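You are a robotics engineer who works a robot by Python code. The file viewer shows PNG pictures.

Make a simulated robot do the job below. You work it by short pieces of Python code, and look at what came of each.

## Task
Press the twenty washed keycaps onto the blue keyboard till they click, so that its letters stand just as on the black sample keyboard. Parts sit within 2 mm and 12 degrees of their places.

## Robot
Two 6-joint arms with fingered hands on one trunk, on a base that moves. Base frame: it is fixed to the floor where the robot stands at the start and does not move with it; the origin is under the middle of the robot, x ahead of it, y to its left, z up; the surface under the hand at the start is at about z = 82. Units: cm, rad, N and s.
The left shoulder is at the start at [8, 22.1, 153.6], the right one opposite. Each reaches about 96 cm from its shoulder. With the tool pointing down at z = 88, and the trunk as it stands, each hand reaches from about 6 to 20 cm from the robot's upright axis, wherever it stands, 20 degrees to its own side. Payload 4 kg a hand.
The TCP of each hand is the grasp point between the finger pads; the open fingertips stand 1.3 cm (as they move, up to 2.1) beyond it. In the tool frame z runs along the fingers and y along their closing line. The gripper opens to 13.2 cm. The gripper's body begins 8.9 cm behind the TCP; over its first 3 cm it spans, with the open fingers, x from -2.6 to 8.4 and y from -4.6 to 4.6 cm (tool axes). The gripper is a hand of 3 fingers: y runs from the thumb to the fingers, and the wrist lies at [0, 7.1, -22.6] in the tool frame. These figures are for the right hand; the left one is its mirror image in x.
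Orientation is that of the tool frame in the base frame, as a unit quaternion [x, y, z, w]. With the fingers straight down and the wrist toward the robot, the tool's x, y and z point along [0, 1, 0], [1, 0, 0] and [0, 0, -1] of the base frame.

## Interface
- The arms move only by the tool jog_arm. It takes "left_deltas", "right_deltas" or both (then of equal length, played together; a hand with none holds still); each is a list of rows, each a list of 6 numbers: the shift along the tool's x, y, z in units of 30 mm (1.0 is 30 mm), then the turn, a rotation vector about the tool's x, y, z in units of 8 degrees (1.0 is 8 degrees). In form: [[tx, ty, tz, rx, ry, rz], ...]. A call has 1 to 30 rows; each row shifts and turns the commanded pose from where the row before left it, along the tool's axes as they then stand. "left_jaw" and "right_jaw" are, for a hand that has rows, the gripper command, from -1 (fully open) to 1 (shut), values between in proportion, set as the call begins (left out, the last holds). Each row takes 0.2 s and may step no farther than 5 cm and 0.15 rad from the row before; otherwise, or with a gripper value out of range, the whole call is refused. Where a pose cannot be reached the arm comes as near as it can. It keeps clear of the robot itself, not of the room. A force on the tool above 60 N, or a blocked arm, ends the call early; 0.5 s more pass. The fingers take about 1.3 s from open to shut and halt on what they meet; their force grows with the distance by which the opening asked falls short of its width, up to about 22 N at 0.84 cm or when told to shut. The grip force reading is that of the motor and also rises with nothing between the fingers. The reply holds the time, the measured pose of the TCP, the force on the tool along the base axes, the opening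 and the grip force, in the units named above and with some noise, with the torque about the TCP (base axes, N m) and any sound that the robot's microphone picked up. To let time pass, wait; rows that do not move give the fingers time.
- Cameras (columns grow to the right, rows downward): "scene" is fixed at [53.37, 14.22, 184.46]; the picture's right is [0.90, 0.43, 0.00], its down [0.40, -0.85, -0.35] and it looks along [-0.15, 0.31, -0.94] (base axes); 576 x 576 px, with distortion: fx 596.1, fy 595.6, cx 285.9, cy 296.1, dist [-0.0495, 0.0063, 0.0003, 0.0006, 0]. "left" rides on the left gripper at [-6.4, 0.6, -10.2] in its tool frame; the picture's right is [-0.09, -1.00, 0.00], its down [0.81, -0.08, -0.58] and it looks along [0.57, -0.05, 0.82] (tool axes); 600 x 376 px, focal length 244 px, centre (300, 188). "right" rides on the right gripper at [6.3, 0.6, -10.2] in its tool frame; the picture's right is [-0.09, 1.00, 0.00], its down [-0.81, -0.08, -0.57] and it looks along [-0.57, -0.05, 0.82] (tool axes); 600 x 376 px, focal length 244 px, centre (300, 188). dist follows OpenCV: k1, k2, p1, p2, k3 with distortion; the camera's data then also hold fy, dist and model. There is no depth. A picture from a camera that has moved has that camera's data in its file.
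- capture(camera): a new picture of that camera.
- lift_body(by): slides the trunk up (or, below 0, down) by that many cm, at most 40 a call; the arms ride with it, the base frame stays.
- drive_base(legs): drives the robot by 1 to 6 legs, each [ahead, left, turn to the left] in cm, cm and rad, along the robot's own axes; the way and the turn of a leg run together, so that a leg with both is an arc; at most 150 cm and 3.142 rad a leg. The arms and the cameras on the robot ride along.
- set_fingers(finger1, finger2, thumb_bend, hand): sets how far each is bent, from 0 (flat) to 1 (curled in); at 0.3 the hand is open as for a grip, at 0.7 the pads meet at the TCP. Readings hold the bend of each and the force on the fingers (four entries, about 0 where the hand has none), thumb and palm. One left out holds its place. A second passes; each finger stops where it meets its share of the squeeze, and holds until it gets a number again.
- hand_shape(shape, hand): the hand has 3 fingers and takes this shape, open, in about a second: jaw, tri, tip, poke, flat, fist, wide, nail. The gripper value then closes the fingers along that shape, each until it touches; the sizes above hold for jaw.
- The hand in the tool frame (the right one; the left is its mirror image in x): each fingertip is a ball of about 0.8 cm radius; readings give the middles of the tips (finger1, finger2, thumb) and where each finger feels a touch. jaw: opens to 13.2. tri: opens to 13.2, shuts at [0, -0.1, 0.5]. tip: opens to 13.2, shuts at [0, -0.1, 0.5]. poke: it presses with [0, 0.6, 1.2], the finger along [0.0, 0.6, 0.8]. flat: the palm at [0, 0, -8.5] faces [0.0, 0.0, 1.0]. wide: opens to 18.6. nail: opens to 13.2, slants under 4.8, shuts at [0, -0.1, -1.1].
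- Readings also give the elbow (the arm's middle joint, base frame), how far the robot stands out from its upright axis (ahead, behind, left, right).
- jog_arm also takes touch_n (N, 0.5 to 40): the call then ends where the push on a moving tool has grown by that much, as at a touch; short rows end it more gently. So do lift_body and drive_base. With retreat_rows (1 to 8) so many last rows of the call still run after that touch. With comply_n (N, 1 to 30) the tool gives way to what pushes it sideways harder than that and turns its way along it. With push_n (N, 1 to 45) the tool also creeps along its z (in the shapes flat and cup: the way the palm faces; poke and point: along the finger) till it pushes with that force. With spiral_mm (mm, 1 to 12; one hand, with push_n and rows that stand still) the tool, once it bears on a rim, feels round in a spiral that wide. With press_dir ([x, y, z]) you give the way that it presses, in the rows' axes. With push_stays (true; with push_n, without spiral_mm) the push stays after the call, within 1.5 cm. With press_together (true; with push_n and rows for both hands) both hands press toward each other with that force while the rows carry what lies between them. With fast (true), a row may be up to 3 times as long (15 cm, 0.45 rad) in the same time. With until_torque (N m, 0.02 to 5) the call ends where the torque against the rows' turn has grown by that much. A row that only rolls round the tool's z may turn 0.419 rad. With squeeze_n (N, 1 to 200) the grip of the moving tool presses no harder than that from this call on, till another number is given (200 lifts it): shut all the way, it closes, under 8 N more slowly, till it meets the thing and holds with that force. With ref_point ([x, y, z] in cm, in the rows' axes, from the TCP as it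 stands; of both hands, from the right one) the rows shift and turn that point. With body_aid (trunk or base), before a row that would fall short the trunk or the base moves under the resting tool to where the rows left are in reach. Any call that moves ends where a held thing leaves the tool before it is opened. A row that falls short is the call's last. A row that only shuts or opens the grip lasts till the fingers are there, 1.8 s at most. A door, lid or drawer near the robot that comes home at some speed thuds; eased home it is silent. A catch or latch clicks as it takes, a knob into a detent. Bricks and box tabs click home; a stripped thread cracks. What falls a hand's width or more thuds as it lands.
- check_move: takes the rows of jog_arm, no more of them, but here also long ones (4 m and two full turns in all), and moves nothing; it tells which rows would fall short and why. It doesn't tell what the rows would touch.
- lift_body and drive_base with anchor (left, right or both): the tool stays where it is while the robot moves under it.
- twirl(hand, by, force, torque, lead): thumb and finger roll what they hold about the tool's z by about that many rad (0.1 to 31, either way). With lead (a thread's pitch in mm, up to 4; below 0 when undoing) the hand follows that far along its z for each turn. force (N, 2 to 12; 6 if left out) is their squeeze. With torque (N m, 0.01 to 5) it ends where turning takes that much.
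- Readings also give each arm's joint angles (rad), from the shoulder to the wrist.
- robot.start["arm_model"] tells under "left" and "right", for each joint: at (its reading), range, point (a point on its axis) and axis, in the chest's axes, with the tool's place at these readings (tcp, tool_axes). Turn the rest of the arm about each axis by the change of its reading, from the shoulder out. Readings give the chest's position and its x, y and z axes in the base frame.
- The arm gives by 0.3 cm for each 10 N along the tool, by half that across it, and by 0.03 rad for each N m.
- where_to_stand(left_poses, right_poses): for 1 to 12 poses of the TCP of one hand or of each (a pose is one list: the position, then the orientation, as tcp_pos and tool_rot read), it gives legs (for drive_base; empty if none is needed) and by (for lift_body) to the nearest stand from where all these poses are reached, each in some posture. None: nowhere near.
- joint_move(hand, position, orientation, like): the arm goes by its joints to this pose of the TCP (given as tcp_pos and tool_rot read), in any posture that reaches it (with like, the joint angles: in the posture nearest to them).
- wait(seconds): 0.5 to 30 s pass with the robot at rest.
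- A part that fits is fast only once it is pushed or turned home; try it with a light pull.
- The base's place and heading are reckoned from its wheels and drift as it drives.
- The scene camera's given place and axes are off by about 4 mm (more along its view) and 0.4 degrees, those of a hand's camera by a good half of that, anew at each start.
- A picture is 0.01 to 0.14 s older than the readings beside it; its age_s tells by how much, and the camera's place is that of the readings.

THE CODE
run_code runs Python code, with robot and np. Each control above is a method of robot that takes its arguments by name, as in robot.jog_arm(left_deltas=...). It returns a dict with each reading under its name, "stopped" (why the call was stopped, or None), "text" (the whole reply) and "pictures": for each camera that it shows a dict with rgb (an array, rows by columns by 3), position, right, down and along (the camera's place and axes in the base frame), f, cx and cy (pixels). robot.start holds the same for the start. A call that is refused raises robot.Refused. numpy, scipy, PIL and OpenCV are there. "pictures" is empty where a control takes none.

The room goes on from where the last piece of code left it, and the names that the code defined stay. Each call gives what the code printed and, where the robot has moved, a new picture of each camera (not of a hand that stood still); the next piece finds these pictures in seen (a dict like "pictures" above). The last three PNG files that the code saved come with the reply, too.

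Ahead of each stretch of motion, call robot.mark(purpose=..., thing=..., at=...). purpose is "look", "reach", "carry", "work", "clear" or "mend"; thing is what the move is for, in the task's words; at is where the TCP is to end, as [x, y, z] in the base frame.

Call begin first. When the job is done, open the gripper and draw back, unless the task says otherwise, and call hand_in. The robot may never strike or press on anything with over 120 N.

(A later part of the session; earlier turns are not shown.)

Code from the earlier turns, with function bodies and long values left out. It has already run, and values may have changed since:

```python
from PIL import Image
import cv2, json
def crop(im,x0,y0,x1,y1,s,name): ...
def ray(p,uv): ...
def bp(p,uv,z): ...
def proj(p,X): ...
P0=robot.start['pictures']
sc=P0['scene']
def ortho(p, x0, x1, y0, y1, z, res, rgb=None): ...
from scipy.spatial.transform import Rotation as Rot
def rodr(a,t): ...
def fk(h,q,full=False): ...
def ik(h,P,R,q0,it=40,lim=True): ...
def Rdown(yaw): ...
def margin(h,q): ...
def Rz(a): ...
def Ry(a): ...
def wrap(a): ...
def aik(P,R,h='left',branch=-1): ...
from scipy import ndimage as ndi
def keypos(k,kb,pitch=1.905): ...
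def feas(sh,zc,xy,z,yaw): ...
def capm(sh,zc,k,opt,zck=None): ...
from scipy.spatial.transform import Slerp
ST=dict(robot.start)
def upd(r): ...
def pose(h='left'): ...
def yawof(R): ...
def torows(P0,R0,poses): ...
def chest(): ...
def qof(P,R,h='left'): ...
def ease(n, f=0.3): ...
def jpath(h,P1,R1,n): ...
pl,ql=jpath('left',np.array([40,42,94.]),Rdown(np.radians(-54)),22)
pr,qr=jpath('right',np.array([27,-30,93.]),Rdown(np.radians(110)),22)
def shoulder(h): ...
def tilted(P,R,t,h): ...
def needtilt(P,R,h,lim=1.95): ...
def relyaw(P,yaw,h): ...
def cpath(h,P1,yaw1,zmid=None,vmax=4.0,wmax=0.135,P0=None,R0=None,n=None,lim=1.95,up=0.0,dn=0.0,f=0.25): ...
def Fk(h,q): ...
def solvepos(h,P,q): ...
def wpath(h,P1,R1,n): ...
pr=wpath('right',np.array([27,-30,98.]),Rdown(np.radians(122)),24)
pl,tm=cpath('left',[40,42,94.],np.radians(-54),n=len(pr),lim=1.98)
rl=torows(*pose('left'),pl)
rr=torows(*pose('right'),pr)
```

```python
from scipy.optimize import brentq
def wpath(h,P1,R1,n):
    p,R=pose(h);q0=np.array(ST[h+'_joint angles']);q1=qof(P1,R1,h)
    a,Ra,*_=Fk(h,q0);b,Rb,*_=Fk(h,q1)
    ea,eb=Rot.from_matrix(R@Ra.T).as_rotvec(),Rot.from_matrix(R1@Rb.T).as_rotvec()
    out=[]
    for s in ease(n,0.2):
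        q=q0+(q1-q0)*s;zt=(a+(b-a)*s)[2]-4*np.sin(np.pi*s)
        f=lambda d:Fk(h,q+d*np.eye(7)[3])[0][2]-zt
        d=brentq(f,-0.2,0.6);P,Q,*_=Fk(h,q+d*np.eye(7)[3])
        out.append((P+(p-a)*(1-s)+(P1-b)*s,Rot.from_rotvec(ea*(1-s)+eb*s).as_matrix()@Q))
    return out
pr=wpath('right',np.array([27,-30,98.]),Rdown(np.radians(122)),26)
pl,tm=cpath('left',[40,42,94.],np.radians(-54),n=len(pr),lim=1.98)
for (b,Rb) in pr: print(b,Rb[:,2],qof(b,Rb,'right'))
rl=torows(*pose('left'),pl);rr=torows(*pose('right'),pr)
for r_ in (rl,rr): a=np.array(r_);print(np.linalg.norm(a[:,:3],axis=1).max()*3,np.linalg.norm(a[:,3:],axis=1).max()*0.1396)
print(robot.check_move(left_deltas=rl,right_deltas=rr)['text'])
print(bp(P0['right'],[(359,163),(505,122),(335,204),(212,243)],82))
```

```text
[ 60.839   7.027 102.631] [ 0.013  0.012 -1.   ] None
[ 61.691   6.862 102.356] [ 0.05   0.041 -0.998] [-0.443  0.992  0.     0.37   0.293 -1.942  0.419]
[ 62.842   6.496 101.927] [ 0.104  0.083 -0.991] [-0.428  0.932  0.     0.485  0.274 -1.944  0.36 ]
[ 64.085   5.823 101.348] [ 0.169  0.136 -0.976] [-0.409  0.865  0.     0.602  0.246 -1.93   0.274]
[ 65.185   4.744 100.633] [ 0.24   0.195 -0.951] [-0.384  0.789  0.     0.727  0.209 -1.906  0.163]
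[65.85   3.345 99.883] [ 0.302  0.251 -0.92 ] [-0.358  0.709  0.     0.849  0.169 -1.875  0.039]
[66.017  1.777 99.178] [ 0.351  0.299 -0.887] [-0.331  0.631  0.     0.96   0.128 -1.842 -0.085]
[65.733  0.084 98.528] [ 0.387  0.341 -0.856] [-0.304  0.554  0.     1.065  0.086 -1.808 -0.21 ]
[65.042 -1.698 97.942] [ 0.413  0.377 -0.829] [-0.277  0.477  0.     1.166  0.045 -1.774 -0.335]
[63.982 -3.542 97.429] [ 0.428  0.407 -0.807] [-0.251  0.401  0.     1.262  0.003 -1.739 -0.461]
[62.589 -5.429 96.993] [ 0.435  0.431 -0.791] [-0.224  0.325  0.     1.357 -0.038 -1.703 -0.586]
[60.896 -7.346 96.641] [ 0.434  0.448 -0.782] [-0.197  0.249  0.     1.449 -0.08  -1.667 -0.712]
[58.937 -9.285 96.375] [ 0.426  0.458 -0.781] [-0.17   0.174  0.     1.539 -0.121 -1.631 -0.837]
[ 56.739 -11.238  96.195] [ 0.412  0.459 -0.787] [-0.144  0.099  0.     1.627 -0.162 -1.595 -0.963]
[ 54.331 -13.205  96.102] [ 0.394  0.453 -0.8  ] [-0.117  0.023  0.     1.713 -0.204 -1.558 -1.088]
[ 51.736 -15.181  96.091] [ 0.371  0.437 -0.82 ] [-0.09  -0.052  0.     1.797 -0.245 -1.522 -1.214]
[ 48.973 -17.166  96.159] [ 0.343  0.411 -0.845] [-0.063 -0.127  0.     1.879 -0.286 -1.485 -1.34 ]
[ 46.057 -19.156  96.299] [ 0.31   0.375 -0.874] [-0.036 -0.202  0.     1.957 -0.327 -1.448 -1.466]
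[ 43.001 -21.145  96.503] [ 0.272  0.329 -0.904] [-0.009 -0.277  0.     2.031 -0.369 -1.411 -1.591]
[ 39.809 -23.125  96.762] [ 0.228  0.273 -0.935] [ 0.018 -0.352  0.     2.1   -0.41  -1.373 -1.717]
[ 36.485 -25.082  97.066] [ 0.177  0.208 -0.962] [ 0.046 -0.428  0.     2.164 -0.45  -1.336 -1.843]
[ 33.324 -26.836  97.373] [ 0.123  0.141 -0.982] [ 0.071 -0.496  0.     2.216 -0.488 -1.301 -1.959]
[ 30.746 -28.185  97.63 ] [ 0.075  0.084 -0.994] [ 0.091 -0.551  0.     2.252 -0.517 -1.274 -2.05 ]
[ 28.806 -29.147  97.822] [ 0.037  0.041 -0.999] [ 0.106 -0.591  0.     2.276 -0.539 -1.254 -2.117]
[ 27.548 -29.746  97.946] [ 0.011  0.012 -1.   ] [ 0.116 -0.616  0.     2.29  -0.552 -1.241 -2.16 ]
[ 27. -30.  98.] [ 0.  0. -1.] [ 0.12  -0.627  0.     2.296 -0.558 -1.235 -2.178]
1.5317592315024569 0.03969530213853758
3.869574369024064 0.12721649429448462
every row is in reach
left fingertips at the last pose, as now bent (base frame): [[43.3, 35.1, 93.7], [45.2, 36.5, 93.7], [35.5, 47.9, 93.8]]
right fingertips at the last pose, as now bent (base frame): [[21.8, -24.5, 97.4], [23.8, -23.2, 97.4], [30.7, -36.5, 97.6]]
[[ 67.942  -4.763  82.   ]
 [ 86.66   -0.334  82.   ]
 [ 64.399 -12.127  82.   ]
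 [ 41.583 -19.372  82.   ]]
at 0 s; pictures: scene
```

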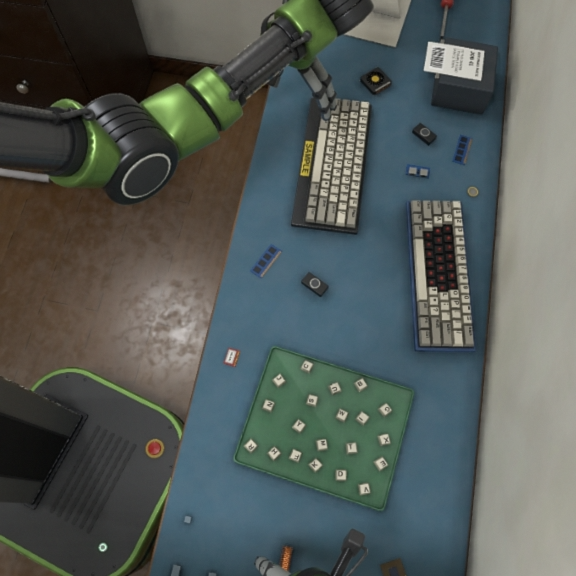

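```python
def wpath(h,P1,R1,n,dip=7.5):
    p,R=pose(h);q0=np.array(ST[h+'_joint angles']);q1=qof(P1,R1,h)
    a,Ra,*_=Fk(h,q0);b,Rb,*_=Fk(h,q1)
    ea,eb=Rot.from_matrix(R@Ra.T).as_rotvec(),Rot.from_matrix(R1@Rb.T).as_rotvec()
    out=[]
    for s in ease(n,0.2):
        w=np.array([s**2.2,s,s,s,s,s**1.6,s])
        q=q0+(q1-q0)*w;zt=(a+(b-a)*s)[2]-dip*np.sin(np.pi*s**0.8)
        f=lambda d:Fk(h,q+d*np.eye(7)[3])[0][2]-zt
        d=brentq(f,-0.3,0.6);P,Q,*_=Fk(h,q+d*np.eye(7)[3])
        out.append((P+(p-a)*(1-s)+(P1-b)*s,Rot.from_rotvec(ea*(1-s)+eb*s).as_matrix()@Q))
    return out
pr=wpath('right',np.array([27,-30,98.]),Rdown(np.radians(122)),26)
pl,tm=cpath('left',[40,42,94.],np.radians(-54),n=len(pr),lim=1.98)
for (b,Rb) in pr: print(b,Rb[:,2],b+Rb@[0,7.1,-22.6],b+Rb@[8.4,0,-10])
rl=torows(*pose('left'),pl);rr=torows(*pose('right'),pr)
for r_ in (rl,rr): a=np.array(r_);print(np.linalg.norm(a[:,:3],axis=1).max()*3,np.linalg.norm(a[:,3:],axis=1).max()*0.1396)
print(robot.check_move(left_deltas=rl,right_deltas=rr)['text'])
```

```text
[ 60.214   6.98  102.28 ] [-0.005  0.004 -1.   ] [ 67.419   7.015 124.847] [ 60.123  15.343 112.311]
[ 60.022   6.909 101.504] [ 0.005  0.021 -1.   ] [ 67.008   6.803 124.14 ] [ 59.547  15.089 111.674]
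[ 59.879   6.861 100.486] [ 0.024  0.051 -0.998] [ 66.387   6.457 123.26 ] [ 58.75   14.699 110.871]
[59.74   6.788 99.283] [ 0.053  0.093 -0.994] [ 65.516   5.915 122.241] [ 57.698  14.087 109.919]
[59.518  6.597 97.964] [ 0.088  0.148 -0.985] [ 64.337   5.093 121.109] [ 56.335  13.13  108.816]
[59.149  6.212 96.733] [ 0.121  0.207 -0.971] [ 62.939   4.014 120.014] [ 54.775  11.826 107.683]
[58.623  5.613 95.7  ] [ 0.148  0.262 -0.954] [ 61.425   2.753 119.048] [ 53.139  10.254 106.606]
[57.933  4.789 94.851] [ 0.17   0.312 -0.935] [ 59.8     1.322 118.211] [ 51.44    8.422 105.584]
[57.081  3.735 94.178] [ 0.185  0.357 -0.915] [ 58.065  -0.259 117.507] [ 49.691   6.348 104.624]
[56.071  2.453 93.673] [ 0.196  0.396 -0.897] [ 56.224  -1.97  116.945] [ 47.908   4.05  103.742]
[54.907  0.949 93.328] [ 0.202  0.427 -0.881] [ 54.279  -3.788 116.53 ] [ 46.101   1.554 102.954]
[53.595 -0.77  93.133] [ 0.203  0.451 -0.869] [ 52.231  -5.685 116.267] [ 44.279  -1.118 102.28 ]
[52.139 -2.69  93.079] [ 0.202  0.466 -0.862] [ 50.083  -7.634 116.155] [ 42.446  -3.94  101.741]
[50.544 -4.798 93.154] [ 0.198  0.472 -0.859] [ 47.838  -9.606 116.192] [ 40.601  -6.883 101.361]
[48.81  -7.076 93.347] [ 0.191  0.468 -0.863] [ 45.499 -11.571 116.369] [ 38.739  -9.919 101.16 ]
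[46.937 -9.507 93.645] [ 0.184  0.454 -0.872] [ 43.076 -13.497 116.674] [ 36.849 -13.019 101.159]
[ 44.922 -12.068  94.035] [ 0.175  0.429 -0.886] [ 40.577 -15.353 117.09 ] [ 34.917 -16.147 101.372]
[ 42.756 -14.734  94.505] [ 0.164  0.393 -0.905] [ 38.017 -17.11  117.594] [ 32.924 -19.267 101.809]
[ 40.429 -17.476  95.04 ] [ 0.15   0.346 -0.926] [ 35.412 -18.739 118.158] [ 30.853 -22.337 102.473]
[ 37.925 -20.259  95.627] [ 0.132  0.288 -0.949] [ 32.78  -20.215 118.751] [ 28.686 -25.309 103.355]
[ 35.226 -23.04   96.253] [ 0.108  0.219 -0.97 ] [ 30.141 -21.515 119.34 ] [ 26.413 -28.13  104.437]
[ 32.571 -25.542  96.848] [ 0.079  0.149 -0.986] [ 27.736 -22.534 119.843] [ 24.236 -30.531 105.576]
[ 30.34  -27.457  97.326] [ 0.05   0.089 -0.995] [ 25.852 -23.216 120.196] [ 22.454 -32.276 106.554]
[ 28.625 -28.812  97.679] [ 0.025  0.043 -0.999] [ 24.48  -23.644 120.423] [ 21.117 -33.456 107.302]
[ 27.496 -29.647  97.903] [ 0.008  0.013 -1.   ] [ 23.611 -23.884 120.55 ] [ 20.252 -34.16  107.789]
[ 27. -30.  98.] [ 0.  0. -1.] [ 23.238 -23.979 120.6  ] [ 19.876 -34.451 108.   ]
1.5317592315024569 0.03969530213853758
3.9253795421652358 0.12446364593422353
every row is in reach
left fingertips at the last pose, as now bent (base frame): [[43.3, 35.1, 93.7], [45.2, 36.5, 93.7], [35.5, 47.9, 93.8]]
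right fingertips at the last pose, as now bent (base frame): [[21.8, -24.5, 97.4], [23.8, -23.2, 97.4], [30.7, -36.5, 97.5]]
at 0 s; pictures: scene
```

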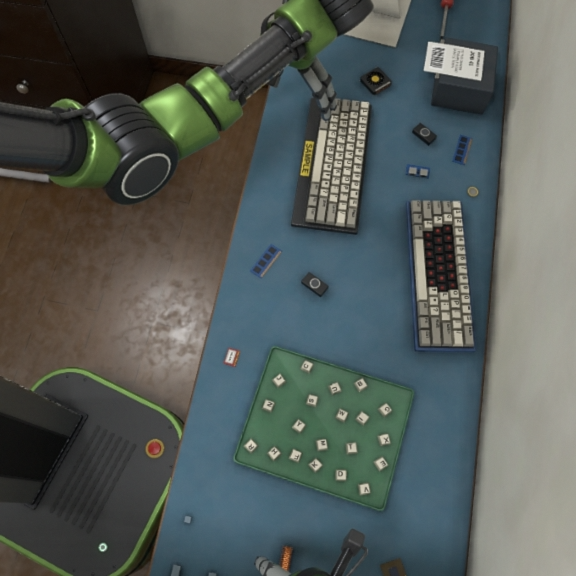

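```python
LOG=[]
def jaw(w): return float(1-2*w/13.2)
def brief(r,h='left'):
    print('t',r['clock'],'stop',r['stopped'],'pos',r[h+'_tcp_pos'],'yaw %.1f'%np.degrees(yawof(Rot.from_quat(r[h+'_tool_rot']).as_matrix())),'F',r[h+'_contact_force'],'open',r[h+'_opening'],'grip',r[h+'_grasp_force'],'ff',r[h+'_finger forces'])
robot.mark(purpose='reach',thing='washed keycaps',at=[40,42,94])
r=upd(robot.hand_shape(shape='nail',hand='left'));print(r['text'])
rl=torows(*pose('left'),pl);rr=torows(*pose('right'),pr)
r=upd(robot.jog_arm(left_deltas=rl,right_deltas=rr,left_jaw=jaw(2.8),right_jaw=0.4));print(r['text'])
```

```text
clock: 0.9
left_tcp_pos: [25.3, 74.11, 102.61]
left_tool_rot: [0.707, 0.707, -0.001, 0.0]
left_contact_force: [-0.3, 0.5, 0.7]
left_torque: [-0.01, -0.01, -0.01]
left_opening: 13.18
left_grasp_force: 0.0
left_shape: nail
left_bend: [0.3, 0.3, 0.3]
left_finger forces: [0.1, 0.1, 0.0, 0.0, 0.1, 0.0]
left_fingertips: [[-1.18, 7.35, 0.44], [1.23, 7.41, 0.53], [0.01, -7.52, 0.4]]
left_joint angles: [1.134, 0.546, 0.0, 1.189, -0.686, -1.974, -1.335]
left_elbow: [17.67, 42.64, 123.69]
right_tcp_pos: [60.45, 7.12, 102.74]
right_tool_rot: [0.707, 0.708, -0.002, -0.001]
right_contact_force: [-1.2, 0.7, 0.4]
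right_torque: [-0.02, -0.01, -0.01]
right_opening: 13.2
right_grasp_force: 0.0
right_shape: jaw
right_bend: [0.3, 0.3, 0.3]
right_finger forces: [0.1, 0.0, 0.0, 0.0, 0.0, 0.0]
right_fingertips: [[1.26, 7.35, 0.49], [-1.2, 7.42, 0.55], [0.0, -7.55, 0.35]]
right_joint angles: [-0.454, 0.967, 0.0, 0.421, 0.318, -2.012, 0.497]
right_elbow: [37.55, -7.55, 135.49]
trunk travel left (down, up): [-78.9, 5.1]
robot x, y, heading: [0.14, 0.29, -0.005]
stands out: [74.1, 29.0, 78.9, 31.3]
chest position: [0.34, 0.35, 153.52]
chest axes: [[1.0, 0.0, -0.0027], [0.0, 1.0, -0.0023], [0.0027, 0.0023, 1.0]]
clock: 7.4
left_tcp_pos: [39.95, 41.8, 94.19]
left_tool_rot: [0.95, 0.312, -0.001, 0.002]
left_contact_force: [-0.5, -0.5, -0.3]
left_torque: [0.0, 0.03, 0.02]
left_opening: 2.72
left_grasp_force: 0.1
left_shape: nail
left_bend: [0.67, 0.67, 0.48]
left_finger forces: [0.1, 0.1, 0.0, 0.0, 0.1, 0.0]
left_fingertips: [[-1.24, 2.2, -1.11], [1.2, 2.2, -1.14], [-0.04, -2.28, -1.15]]
left_joint angles: [0.374, 0.016, 0.0, 1.684, -0.696, -1.84, -1.454]
left_elbow: [12.24, 23.97, 116.09]
right_tcp_pos: [26.7, -30.11, 98.0]
right_tool_rot: [-0.273, 0.962, 0.0, 0.002]
right_contact_force: [-0.2, -0.6, -1.0]
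right_torque: [-0.01, -0.02, 0.02]
right_opening: 3.9
right_grasp_force: 0.0
right_shape: jaw
right_bend: [0.58, 0.58, 0.58]
right_finger forces: [0.0, 0.1, 0.1, 0.1, 0.1, 0.1]
right_fingertips: [[1.18, 2.74, 0.51], [-1.21, 2.59, 0.5], [-0.04, -2.96, 0.42]]
right_joint angles: [0.143, -0.642, 0.0, 2.302, -0.55, -1.215, -2.189]
right_elbow: [-11.24, -19.38, 121.56]
left joints allow a turn about the tool's z of: [1.396, -0.175]
right joints allow a turn about the tool's z of: [1.047, -0.175]
trunk travel left (down, up): [-78.9, 5.1]
robot x, y, heading: [0.14, 0.29, -0.005]
stands out: [50.4, 29.0, 48.8, 36.6]
chest position: [0.06, -0.0, 153.45]
chest axes: [[1.0, 0.0, -0.0008], [0.0, 1.0, -0.0003], [0.0008, 0.0003, 1.0]]
at 7 s; pictures: scene, right, left
```

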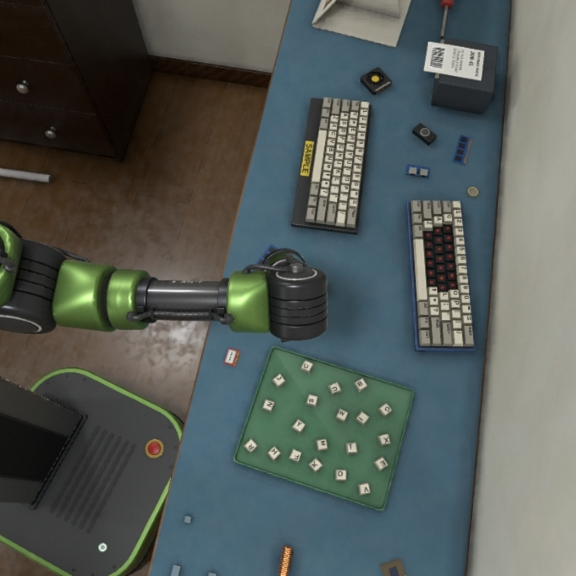

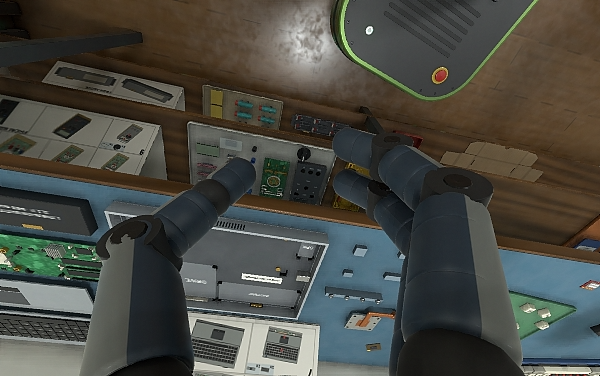

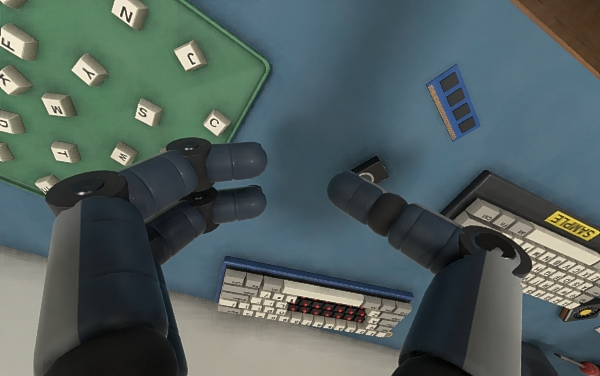

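```python
def avg(cam,n=6):
    ps=[robot.capture(camera=cam)['pictures'][cam] for i in range(n)]
    p=dict(ps[-1]);p['f32']=np.mean([q['rgb'].astype(np.float32) for q in ps],0);p['rgb']=np.clip(p['f32']+0.5,0,255).astype(np.uint8)
    for k in('position','right','down','along'):p[k]=np.mean([q[k] for q in ps],0)
    p['sd']=np.std([q['position'] for q in ps],0)
    return p
R1=avg('right');L1=avg('left');print(L1['sd'],L1['position'],seen['left']['position'])
g=lambda im,ga=0.6:(255*(im/255.)**ga).astype(np.uint8)
Image.fromarray(g(R1['rgb'])[::-1,::-1]).resize((1500,940),Image.LANCZOS).save('r.png')
crop(g(L1['rgb']),130,110,470,350,4,'l.png')
crop(L1['rgb'],0,0,280,200,5,'l2.png')
```

```text
[0. 0. 0.] [ 35.1   37.65 104.33] [ 35.1   37.65 104.33]
at 7 s; pictures: r.png, l.png, l2.png
```

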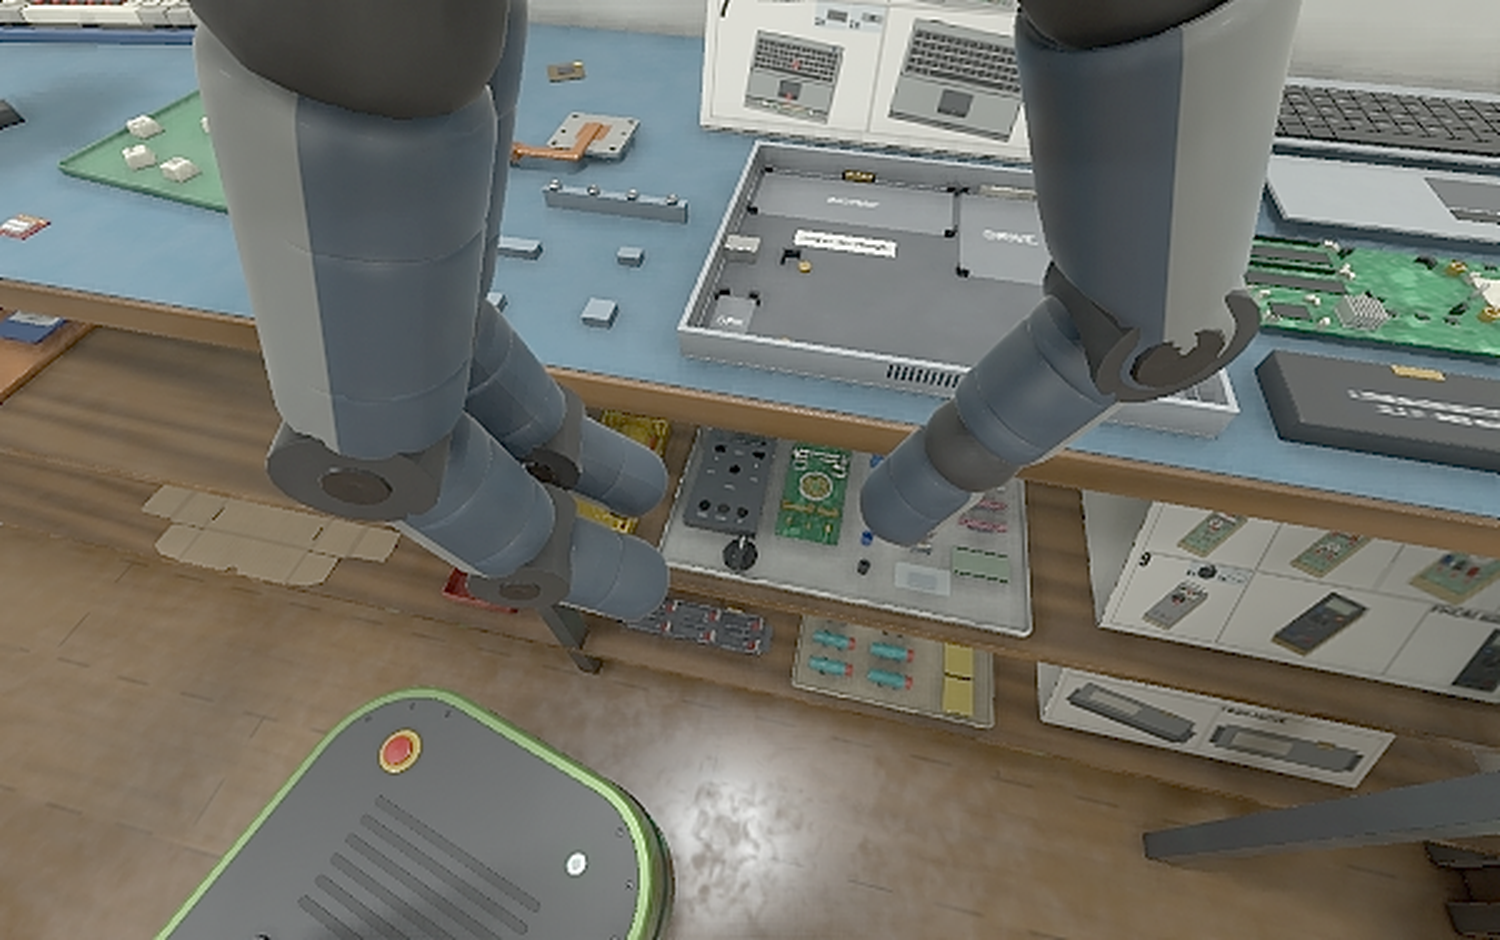

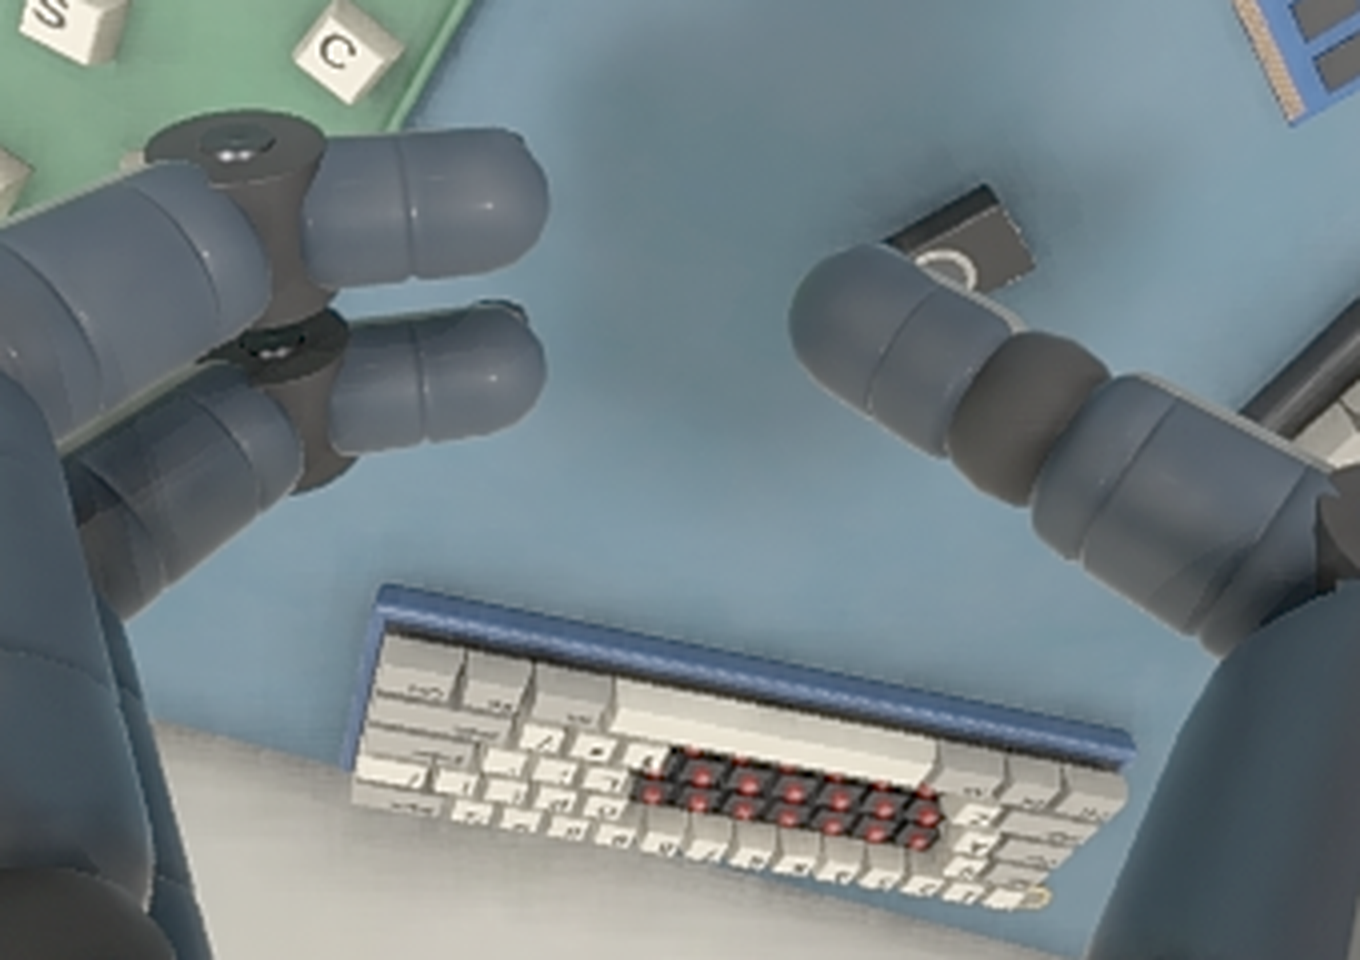

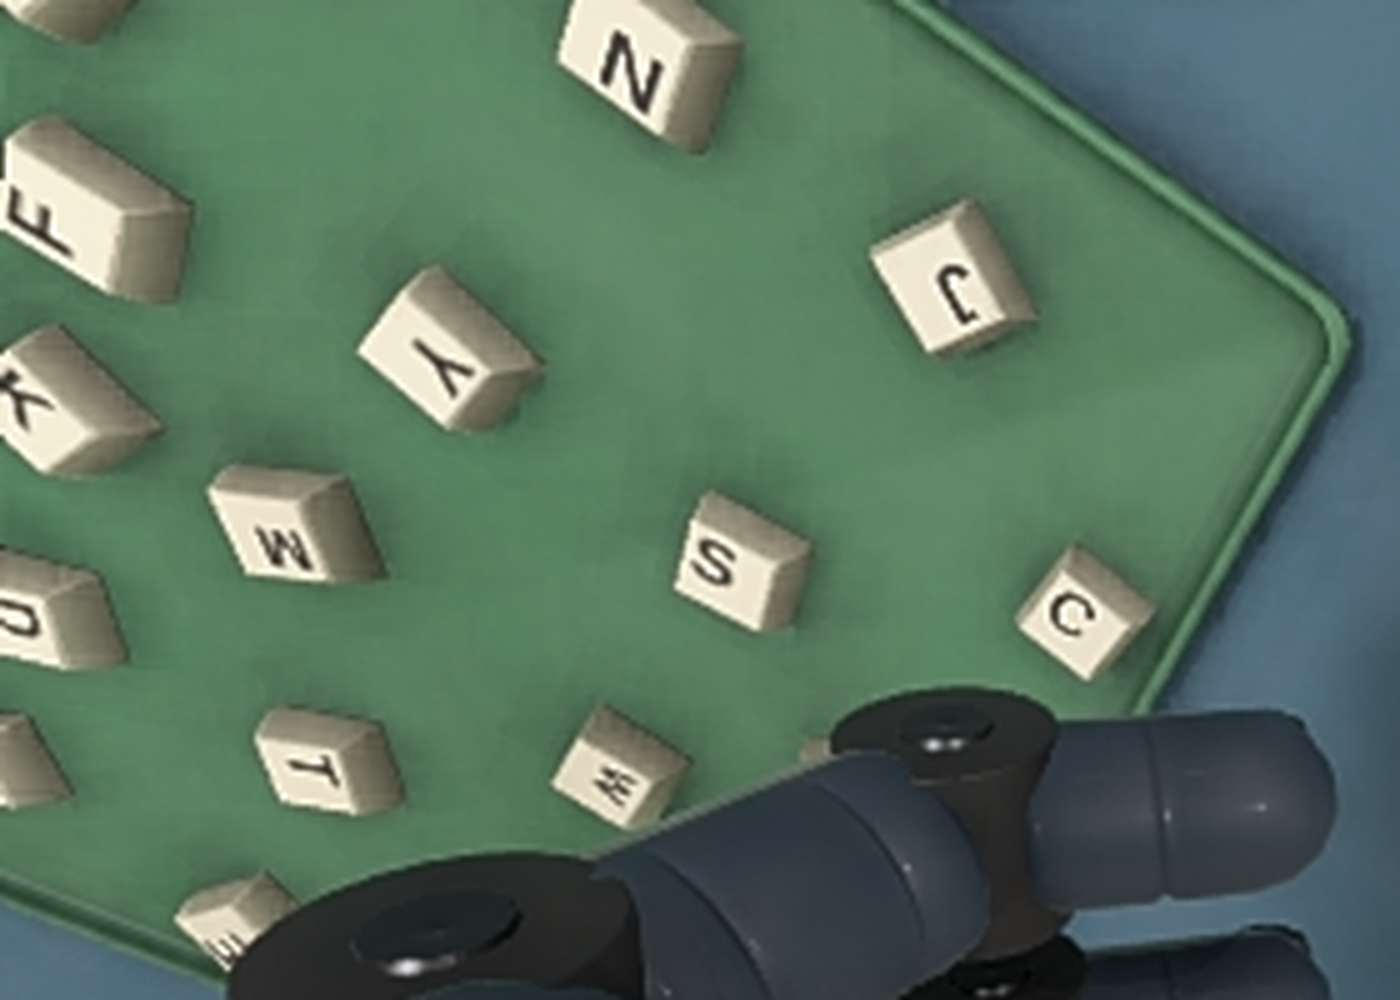

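```python
def unfl(u,v): return (600-u/2.5-0.5,376-v/2.5-0.5)
edge=lambda P:( (np.array(P)[...,0]-35.3)*np.cos(0.2513)+(np.array(P)[...,1]-5)*np.sin(0.2513))
print('table edge',bp(sc,[(150,576),(287,25)],82),edge(bp(sc,[(150,576),(287,25)],82)))
for nm,uv,zs in [('legfoot',(590,672),[0]),('table leg',(1147,858),[0]),('low shelf',(100,545),[0,5,10]),('low shelf',(1000,745),[0,5,10]),('up shelf',(1000,660),[20,30,40,50]),('base',(670,860),[10,20]),('base',(420,688),[20,25])]:
    for z in zs:
        P=bp(R1,[unfl(*uv)],z)[0];print(nm,P,round(float(edge(P)),1))
def toolcam(p,h):
    P,R=pose(h);q=dict(p);q['position']=R.T@(p['position']-P)
    for k in('right','down','along'):q[k]=R.T@p[k]
    return q
def bpx(p,uv,x):
    d=ray(p,uv);t=(x-p['position'][0])/d[:,0];return p['position']+d*t[:,None]
TL=toolcam(L1,'left');TR=toolcam(R1,'right')
print({k:TL[k] for k in('position','right','down','along')})
print('tips proj',proj(TL,ST['left_fingertips']))
print('nail: distal joint',bpx(TL,[(189.5,146.7)],-2.15),'mid joint',bpx(TL,[(87,185)],-2.5),'thumb knuckle',bpx(TL,[(130+1030/4,110+420/4)],0),bpx(TL,[(490,240)],-1.3))
print('jaw: distal joint',bpx(TR,[unfl(520,590)],2.15),'mid',bpx(TR,[unfl(352,487)],2.5),'thumb',bpx(TR,[unfl(970,445)],0),bpx(TR,[unfl(1180,360)],1.3))
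# side view of the fingers in plane x=-1.2 and 0
def side(T,x,im):
    ys=np.arange(9,-9,-0.02);zs=np.arange(-7,3,0.02);Z,Y=np.meshgrid(zs,ys,indexing='ij')
    uv=proj(T,np.stack([np.full(Z.size,x),Y.ravel(),Z.ravel()],1)).astype(np.float32)
    return cv2.remap(im,uv[:,0].reshape(Z.shape),uv[:,1].reshape(Z.shape),cv2.INTER_CUBIC)
Image.fromarray(np.vstack([side(TL,-1.2,g(L1['rgb'])),side(TR,1.2,g(R1['rgb']))])).save('side.png')
```

```text
table edge [[ 37.956  -3.392  82.   ]
 [  9.644 106.823  82.   ]] [0.485 0.469]
legfoot [37.994  6.718  0.   ] 3.0
table leg [ 52.181 -84.036   0.   ] -5.8
low shelf [ 15.265 109.321   0.   ] 6.5
low shelf [ 15.524 102.737   5.   ] 5.1
low shelf [15.784 96.154 10.   ] 3.8
low shelf [ 58.132 -60.707   0.   ] 5.8
low shelf [ 56.41  -59.432   5.   ] 4.4
low shelf [ 54.688 -58.157  10.   ] 3.1
up shelf [ 62.715 -52.967  20.   ] 12.1
up shelf [ 57.971 -50.717  30.   ] 8.1
up shelf [ 53.226 -48.466  40.   ] 4.1
up shelf [ 48.482 -46.215  50.   ] 0.0
base [ 20.265 -21.38   10.   ] -21.1
base [ 20.327 -22.576  20.   ] -21.4
base [22.277 19.604 20.   ] -9.0
base [22.197 16.615 25.   ] -9.8
{'position': array([ -6.398,   0.499, -10.118]), 'right': array([-0.092, -0.996, -0.001]), 'down': array([ 0.816, -0.075, -0.573]), 'along': array([ 0.57 , -0.054,  0.82 ])}
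tips proj [[248.022 162.278]
 [249.409 207.506]
 [347.47  193.657]]
nail: distal joint [[-2.15   4.174 -1.898]] mid joint [[-2.5    5.466 -5.086]] thumb knuckle [[ 0.    -3.782 -2.415]] [[-1.3   -5.918 -4.839]]
jaw: distal joint [[ 2.15   3.764 -1.153]] mid [[ 2.5    4.408 -4.748]] thumb [[ 0.    -4.238 -1.184]] [[ 1.3   -5.63  -4.526]]
at 7 s; pictures: side.png
```

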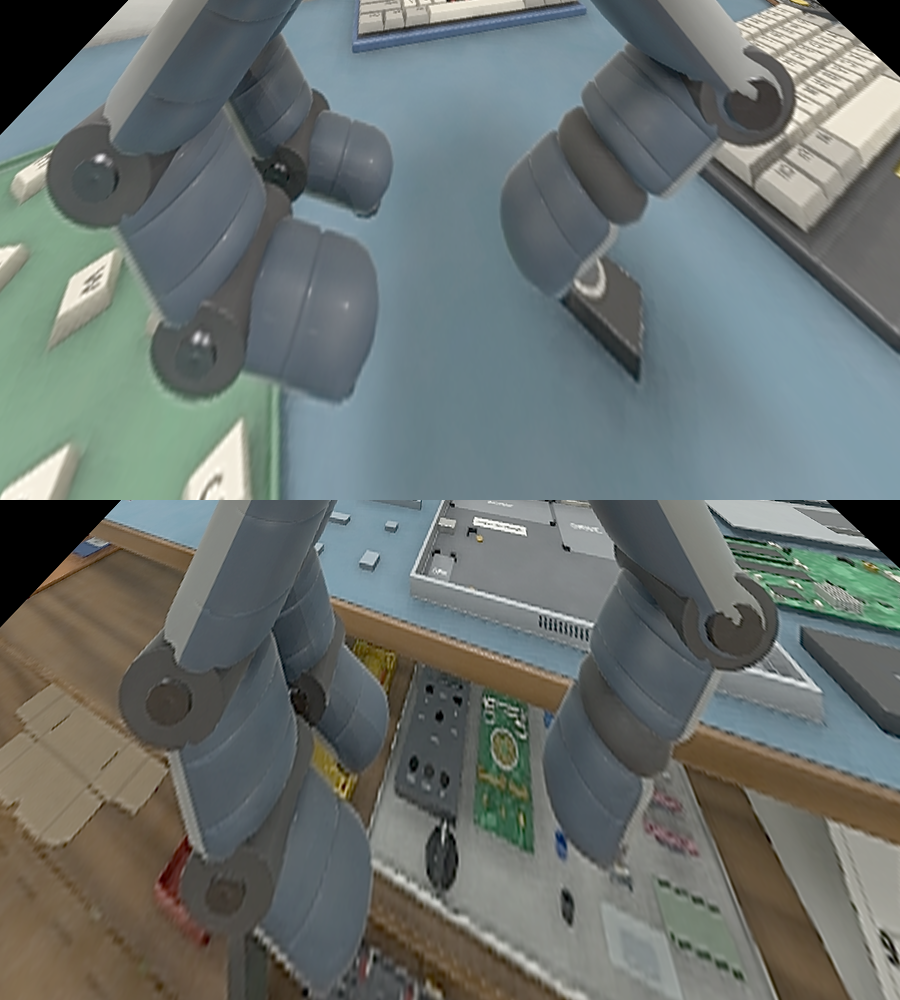

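```python
S1=avg('scene',4)
def gridon(o,x0,x1,y0,y1,res,step=10):
    o=np.ascontiguousarray(o)
    for x in np.arange(np.ceil(x0/step)*step,x1,step):
        r=int((x1-x)/res); cv2.line(o,(0,r),(o.shape[1],r),(255,255,0),1); cv2.putText(o,'%g'%x,(2,r-2),0,0.45,(255,255,0))
    for y in np.arange(np.ceil(y0/step)*step,y1,step):
        c=int((y1-y)/res); cv2.line(o,(c,0),(c,o.shape[0]),(255,255,0),1); cv2.putText(o,'%g'%y,(c+2,15),0,0.45,(255,255,0))
    return o
a=gridon(ortho(S1,-40,40,-40,40,21,0.12,g(S1['rgb'])),-40,40,-40,40,0.12)
b=gridon(ortho(R1,-40,40,-40,40,21,0.12,g(R1['rgb'])),-40,40,-40,40,0.12)
Image.fromarray(np.hstack([a,b])).save('base.png')
a=gridon(ortho(S1,-100,60,-20,170,0,0.2,g(S1['rgb'])),-100,60,-20,170,0.2,20)
Image.fromarray(a).save('floor.png')
def tri(ps,uvs):
    A=np.zeros((3,3));b=np.zeros(3)
    for p,uv in zip(ps,uvs):
        d=ray(p,[uv])[0];d/=np.linalg.norm(d);M=np.eye(3)-np.outer(d,d);A+=M;b+=M@p['position']
    return np.linalg.solve(A,b)
print('tube end',tri([S1,P0['left']],[(50,178),(528,74)]))
print('estop',tri([S1,R1],[(155,448),(440,75)]),'lamp',tri([S1,R1],[(103,547),(369,30)]))
```

```text
tube end [-67.765  78.05    6.106]
estop [14.945 14.367 23.246] lamp [ 14.958 -13.03   22.249]
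at 7 s; pictures: base.png, floor.png
```

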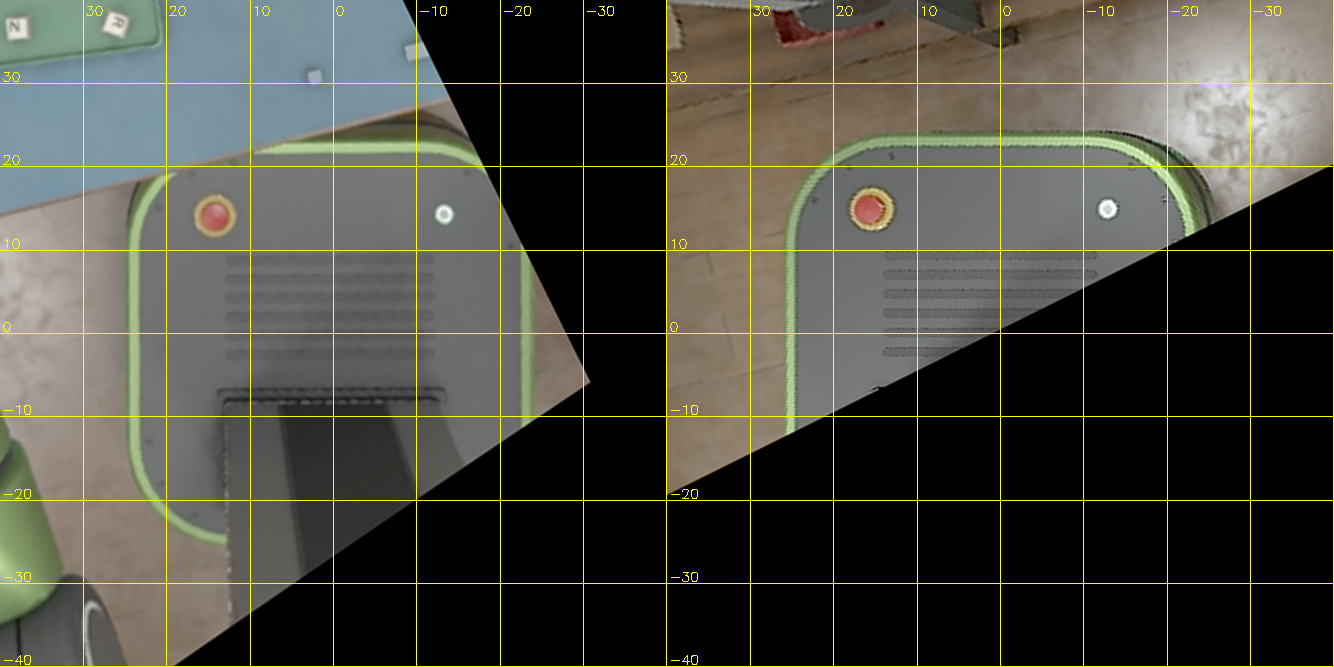

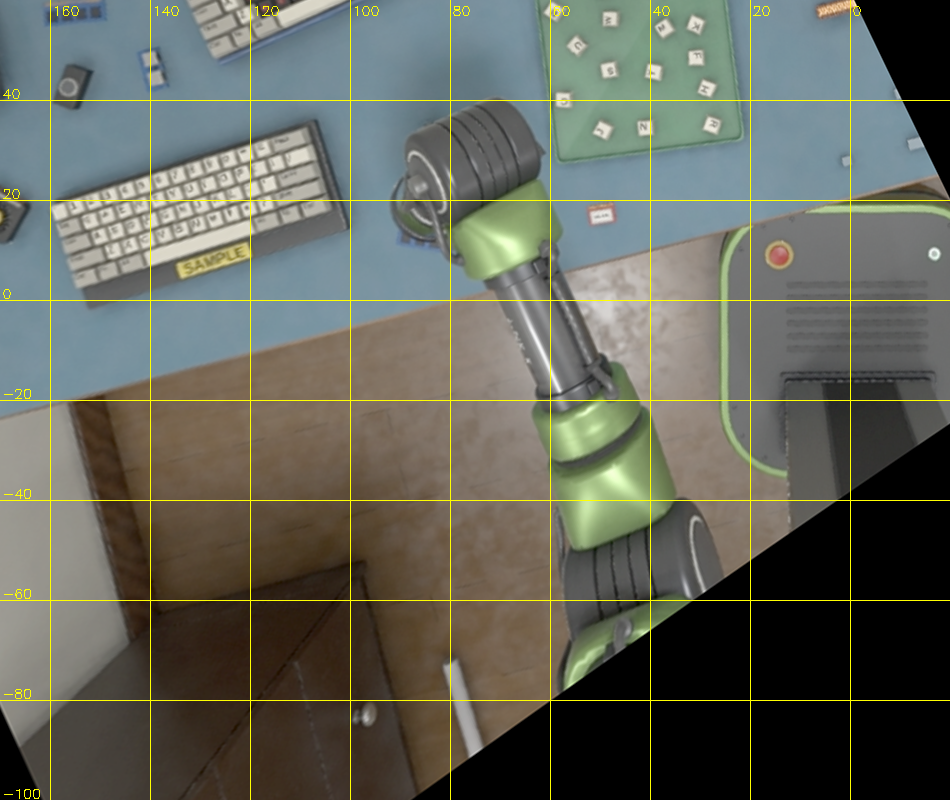

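```python
th1=np.radians(-62);B1=np.array([16.5,55.5])-Rz(th1)[:2,:2]@[7.6,21.73]
x0,y0,th0=ST['robot x, y, heading'];D=Rz(-th0)[:2,:2]@(B1-[x0,y0]);dth=th1-th0
Vm=np.array([[np.sin(dth),-(1-np.cos(dth))],[1-np.cos(dth),np.sin(dth)]])/dth
v=np.linalg.solve(Vm,D);print(B1,v,dth)
robot.mark(purpose='reach',thing='washed keycaps',at=[49.4,36.3,94.2])
r=upd(robot.drive_base(legs=[[float(v[0]),float(v[1]),float(dth)]]));print(r['text'])
```

```text
[-6.254 52.009] [-33.833  43.007] -1.0771041362364844
clock: 10.8
left_tcp_pos: [48.82, 38.69, 94.24]
left_tool_rot: [0.979, -0.202, -0.002, 0.0]
left_contact_force: [-0.2, -0.4, -0.2]
left_torque: [0.0, -0.01, 0.01]
left_opening: 2.72
left_grasp_force: 0.0
left_shape: nail
left_bend: [0.67, 0.67, 0.48]
left_finger forces: [0.0, 0.1, 0.0, 0.0, 0.0, 0.1]
left_fingertips: [[-1.24, 2.2, -1.11], [1.2, 2.2, -1.14], [-0.04, -2.28, -1.15]]
left_joint angles: [0.374, 0.016, 0.0, 1.681, -0.696, -1.838, -1.454]
left_elbow: [18.86, 53.87, 116.19]
right_tcp_pos: [-20.15, 13.73, 97.93]
right_tool_rot: [0.242, 0.97, -0.002, 0.003]
right_contact_force: [-0.8, 0.5, 0.3]
right_torque: [0.0, -0.04, 0.0]
right_opening: 3.9
right_grasp_force: 0.0
right_shape: jaw
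right_bend: [0.58, 0.58, 0.58]
right_finger forces: [0.0, 0.0, 0.1, 0.1, 0.0, 0.1]
right_fingertips: [[1.18, 2.74, 0.51], [-1.21, 2.59, 0.5], [-0.04, -2.96, 0.42]]
right_joint angles: [0.143, -0.642, 0.0, 2.3, -0.552, -1.215, -2.187]
right_elbow: [-29.65, 51.89, 121.33]
trunk travel left (down, up): [-78.9, 5.1]
robot x, y, heading: [-7.34, 52.06, -1.043]
stands out: [50.5, 29.0, 48.7, 36.7]
chest position: [-7.48, 51.89, 153.77]
chest axes: [[0.505, -0.8631, -0.0017], [0.8631, 0.505, 0.0006], [0.0003, -0.0017, 1.0]]
cut short: leg 1
at 11 s; pictures: scene, right, left
```

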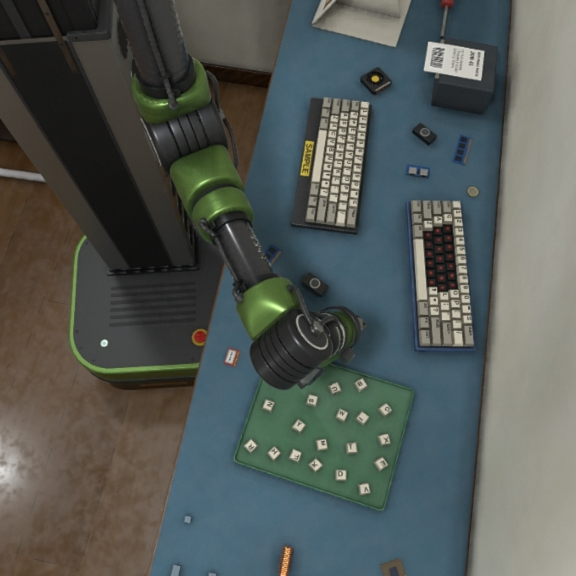

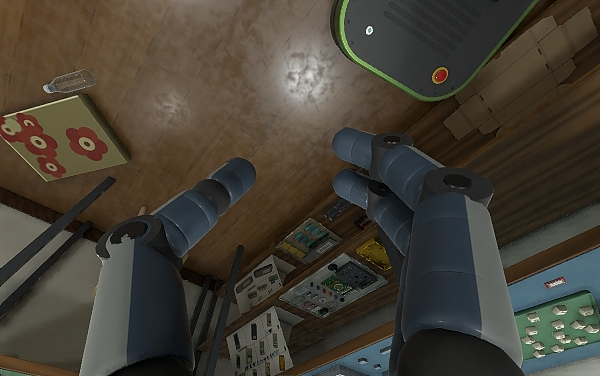

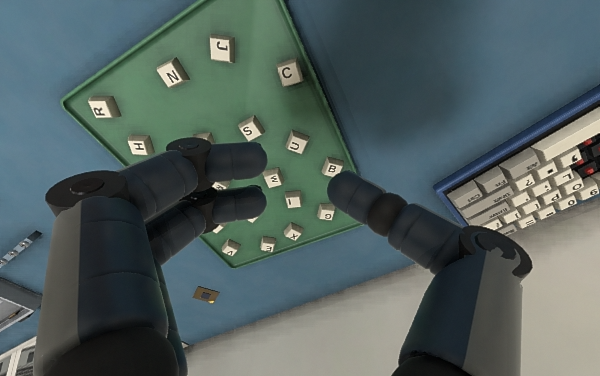

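```python
print(r['stopped'],[k for k in r.keys() if k not in robot.start])
R2=avg('right');L2=avg('left');S2=avg('scene',6)
a=gridon(ortho(R1,-10,50,10,90,8,0.1,g(R1['rgb'])),-10,50,10,90,0.1)
b=gridon(ortho(R2,-10,50,10,90,8,0.1,g(R2['rgb'])),-10,50,10,90,0.1)
Image.fromarray(np.hstack([a,b])).save('base.png')
crop(g(R2['rgb']),320,0,600,200,5,'r.png')
crop(L2['rgb'],70,20,380,280,4,'l.png')
```

```text
None ['cut short']
at 11 s; pictures: base.png, r.png, l.png
```

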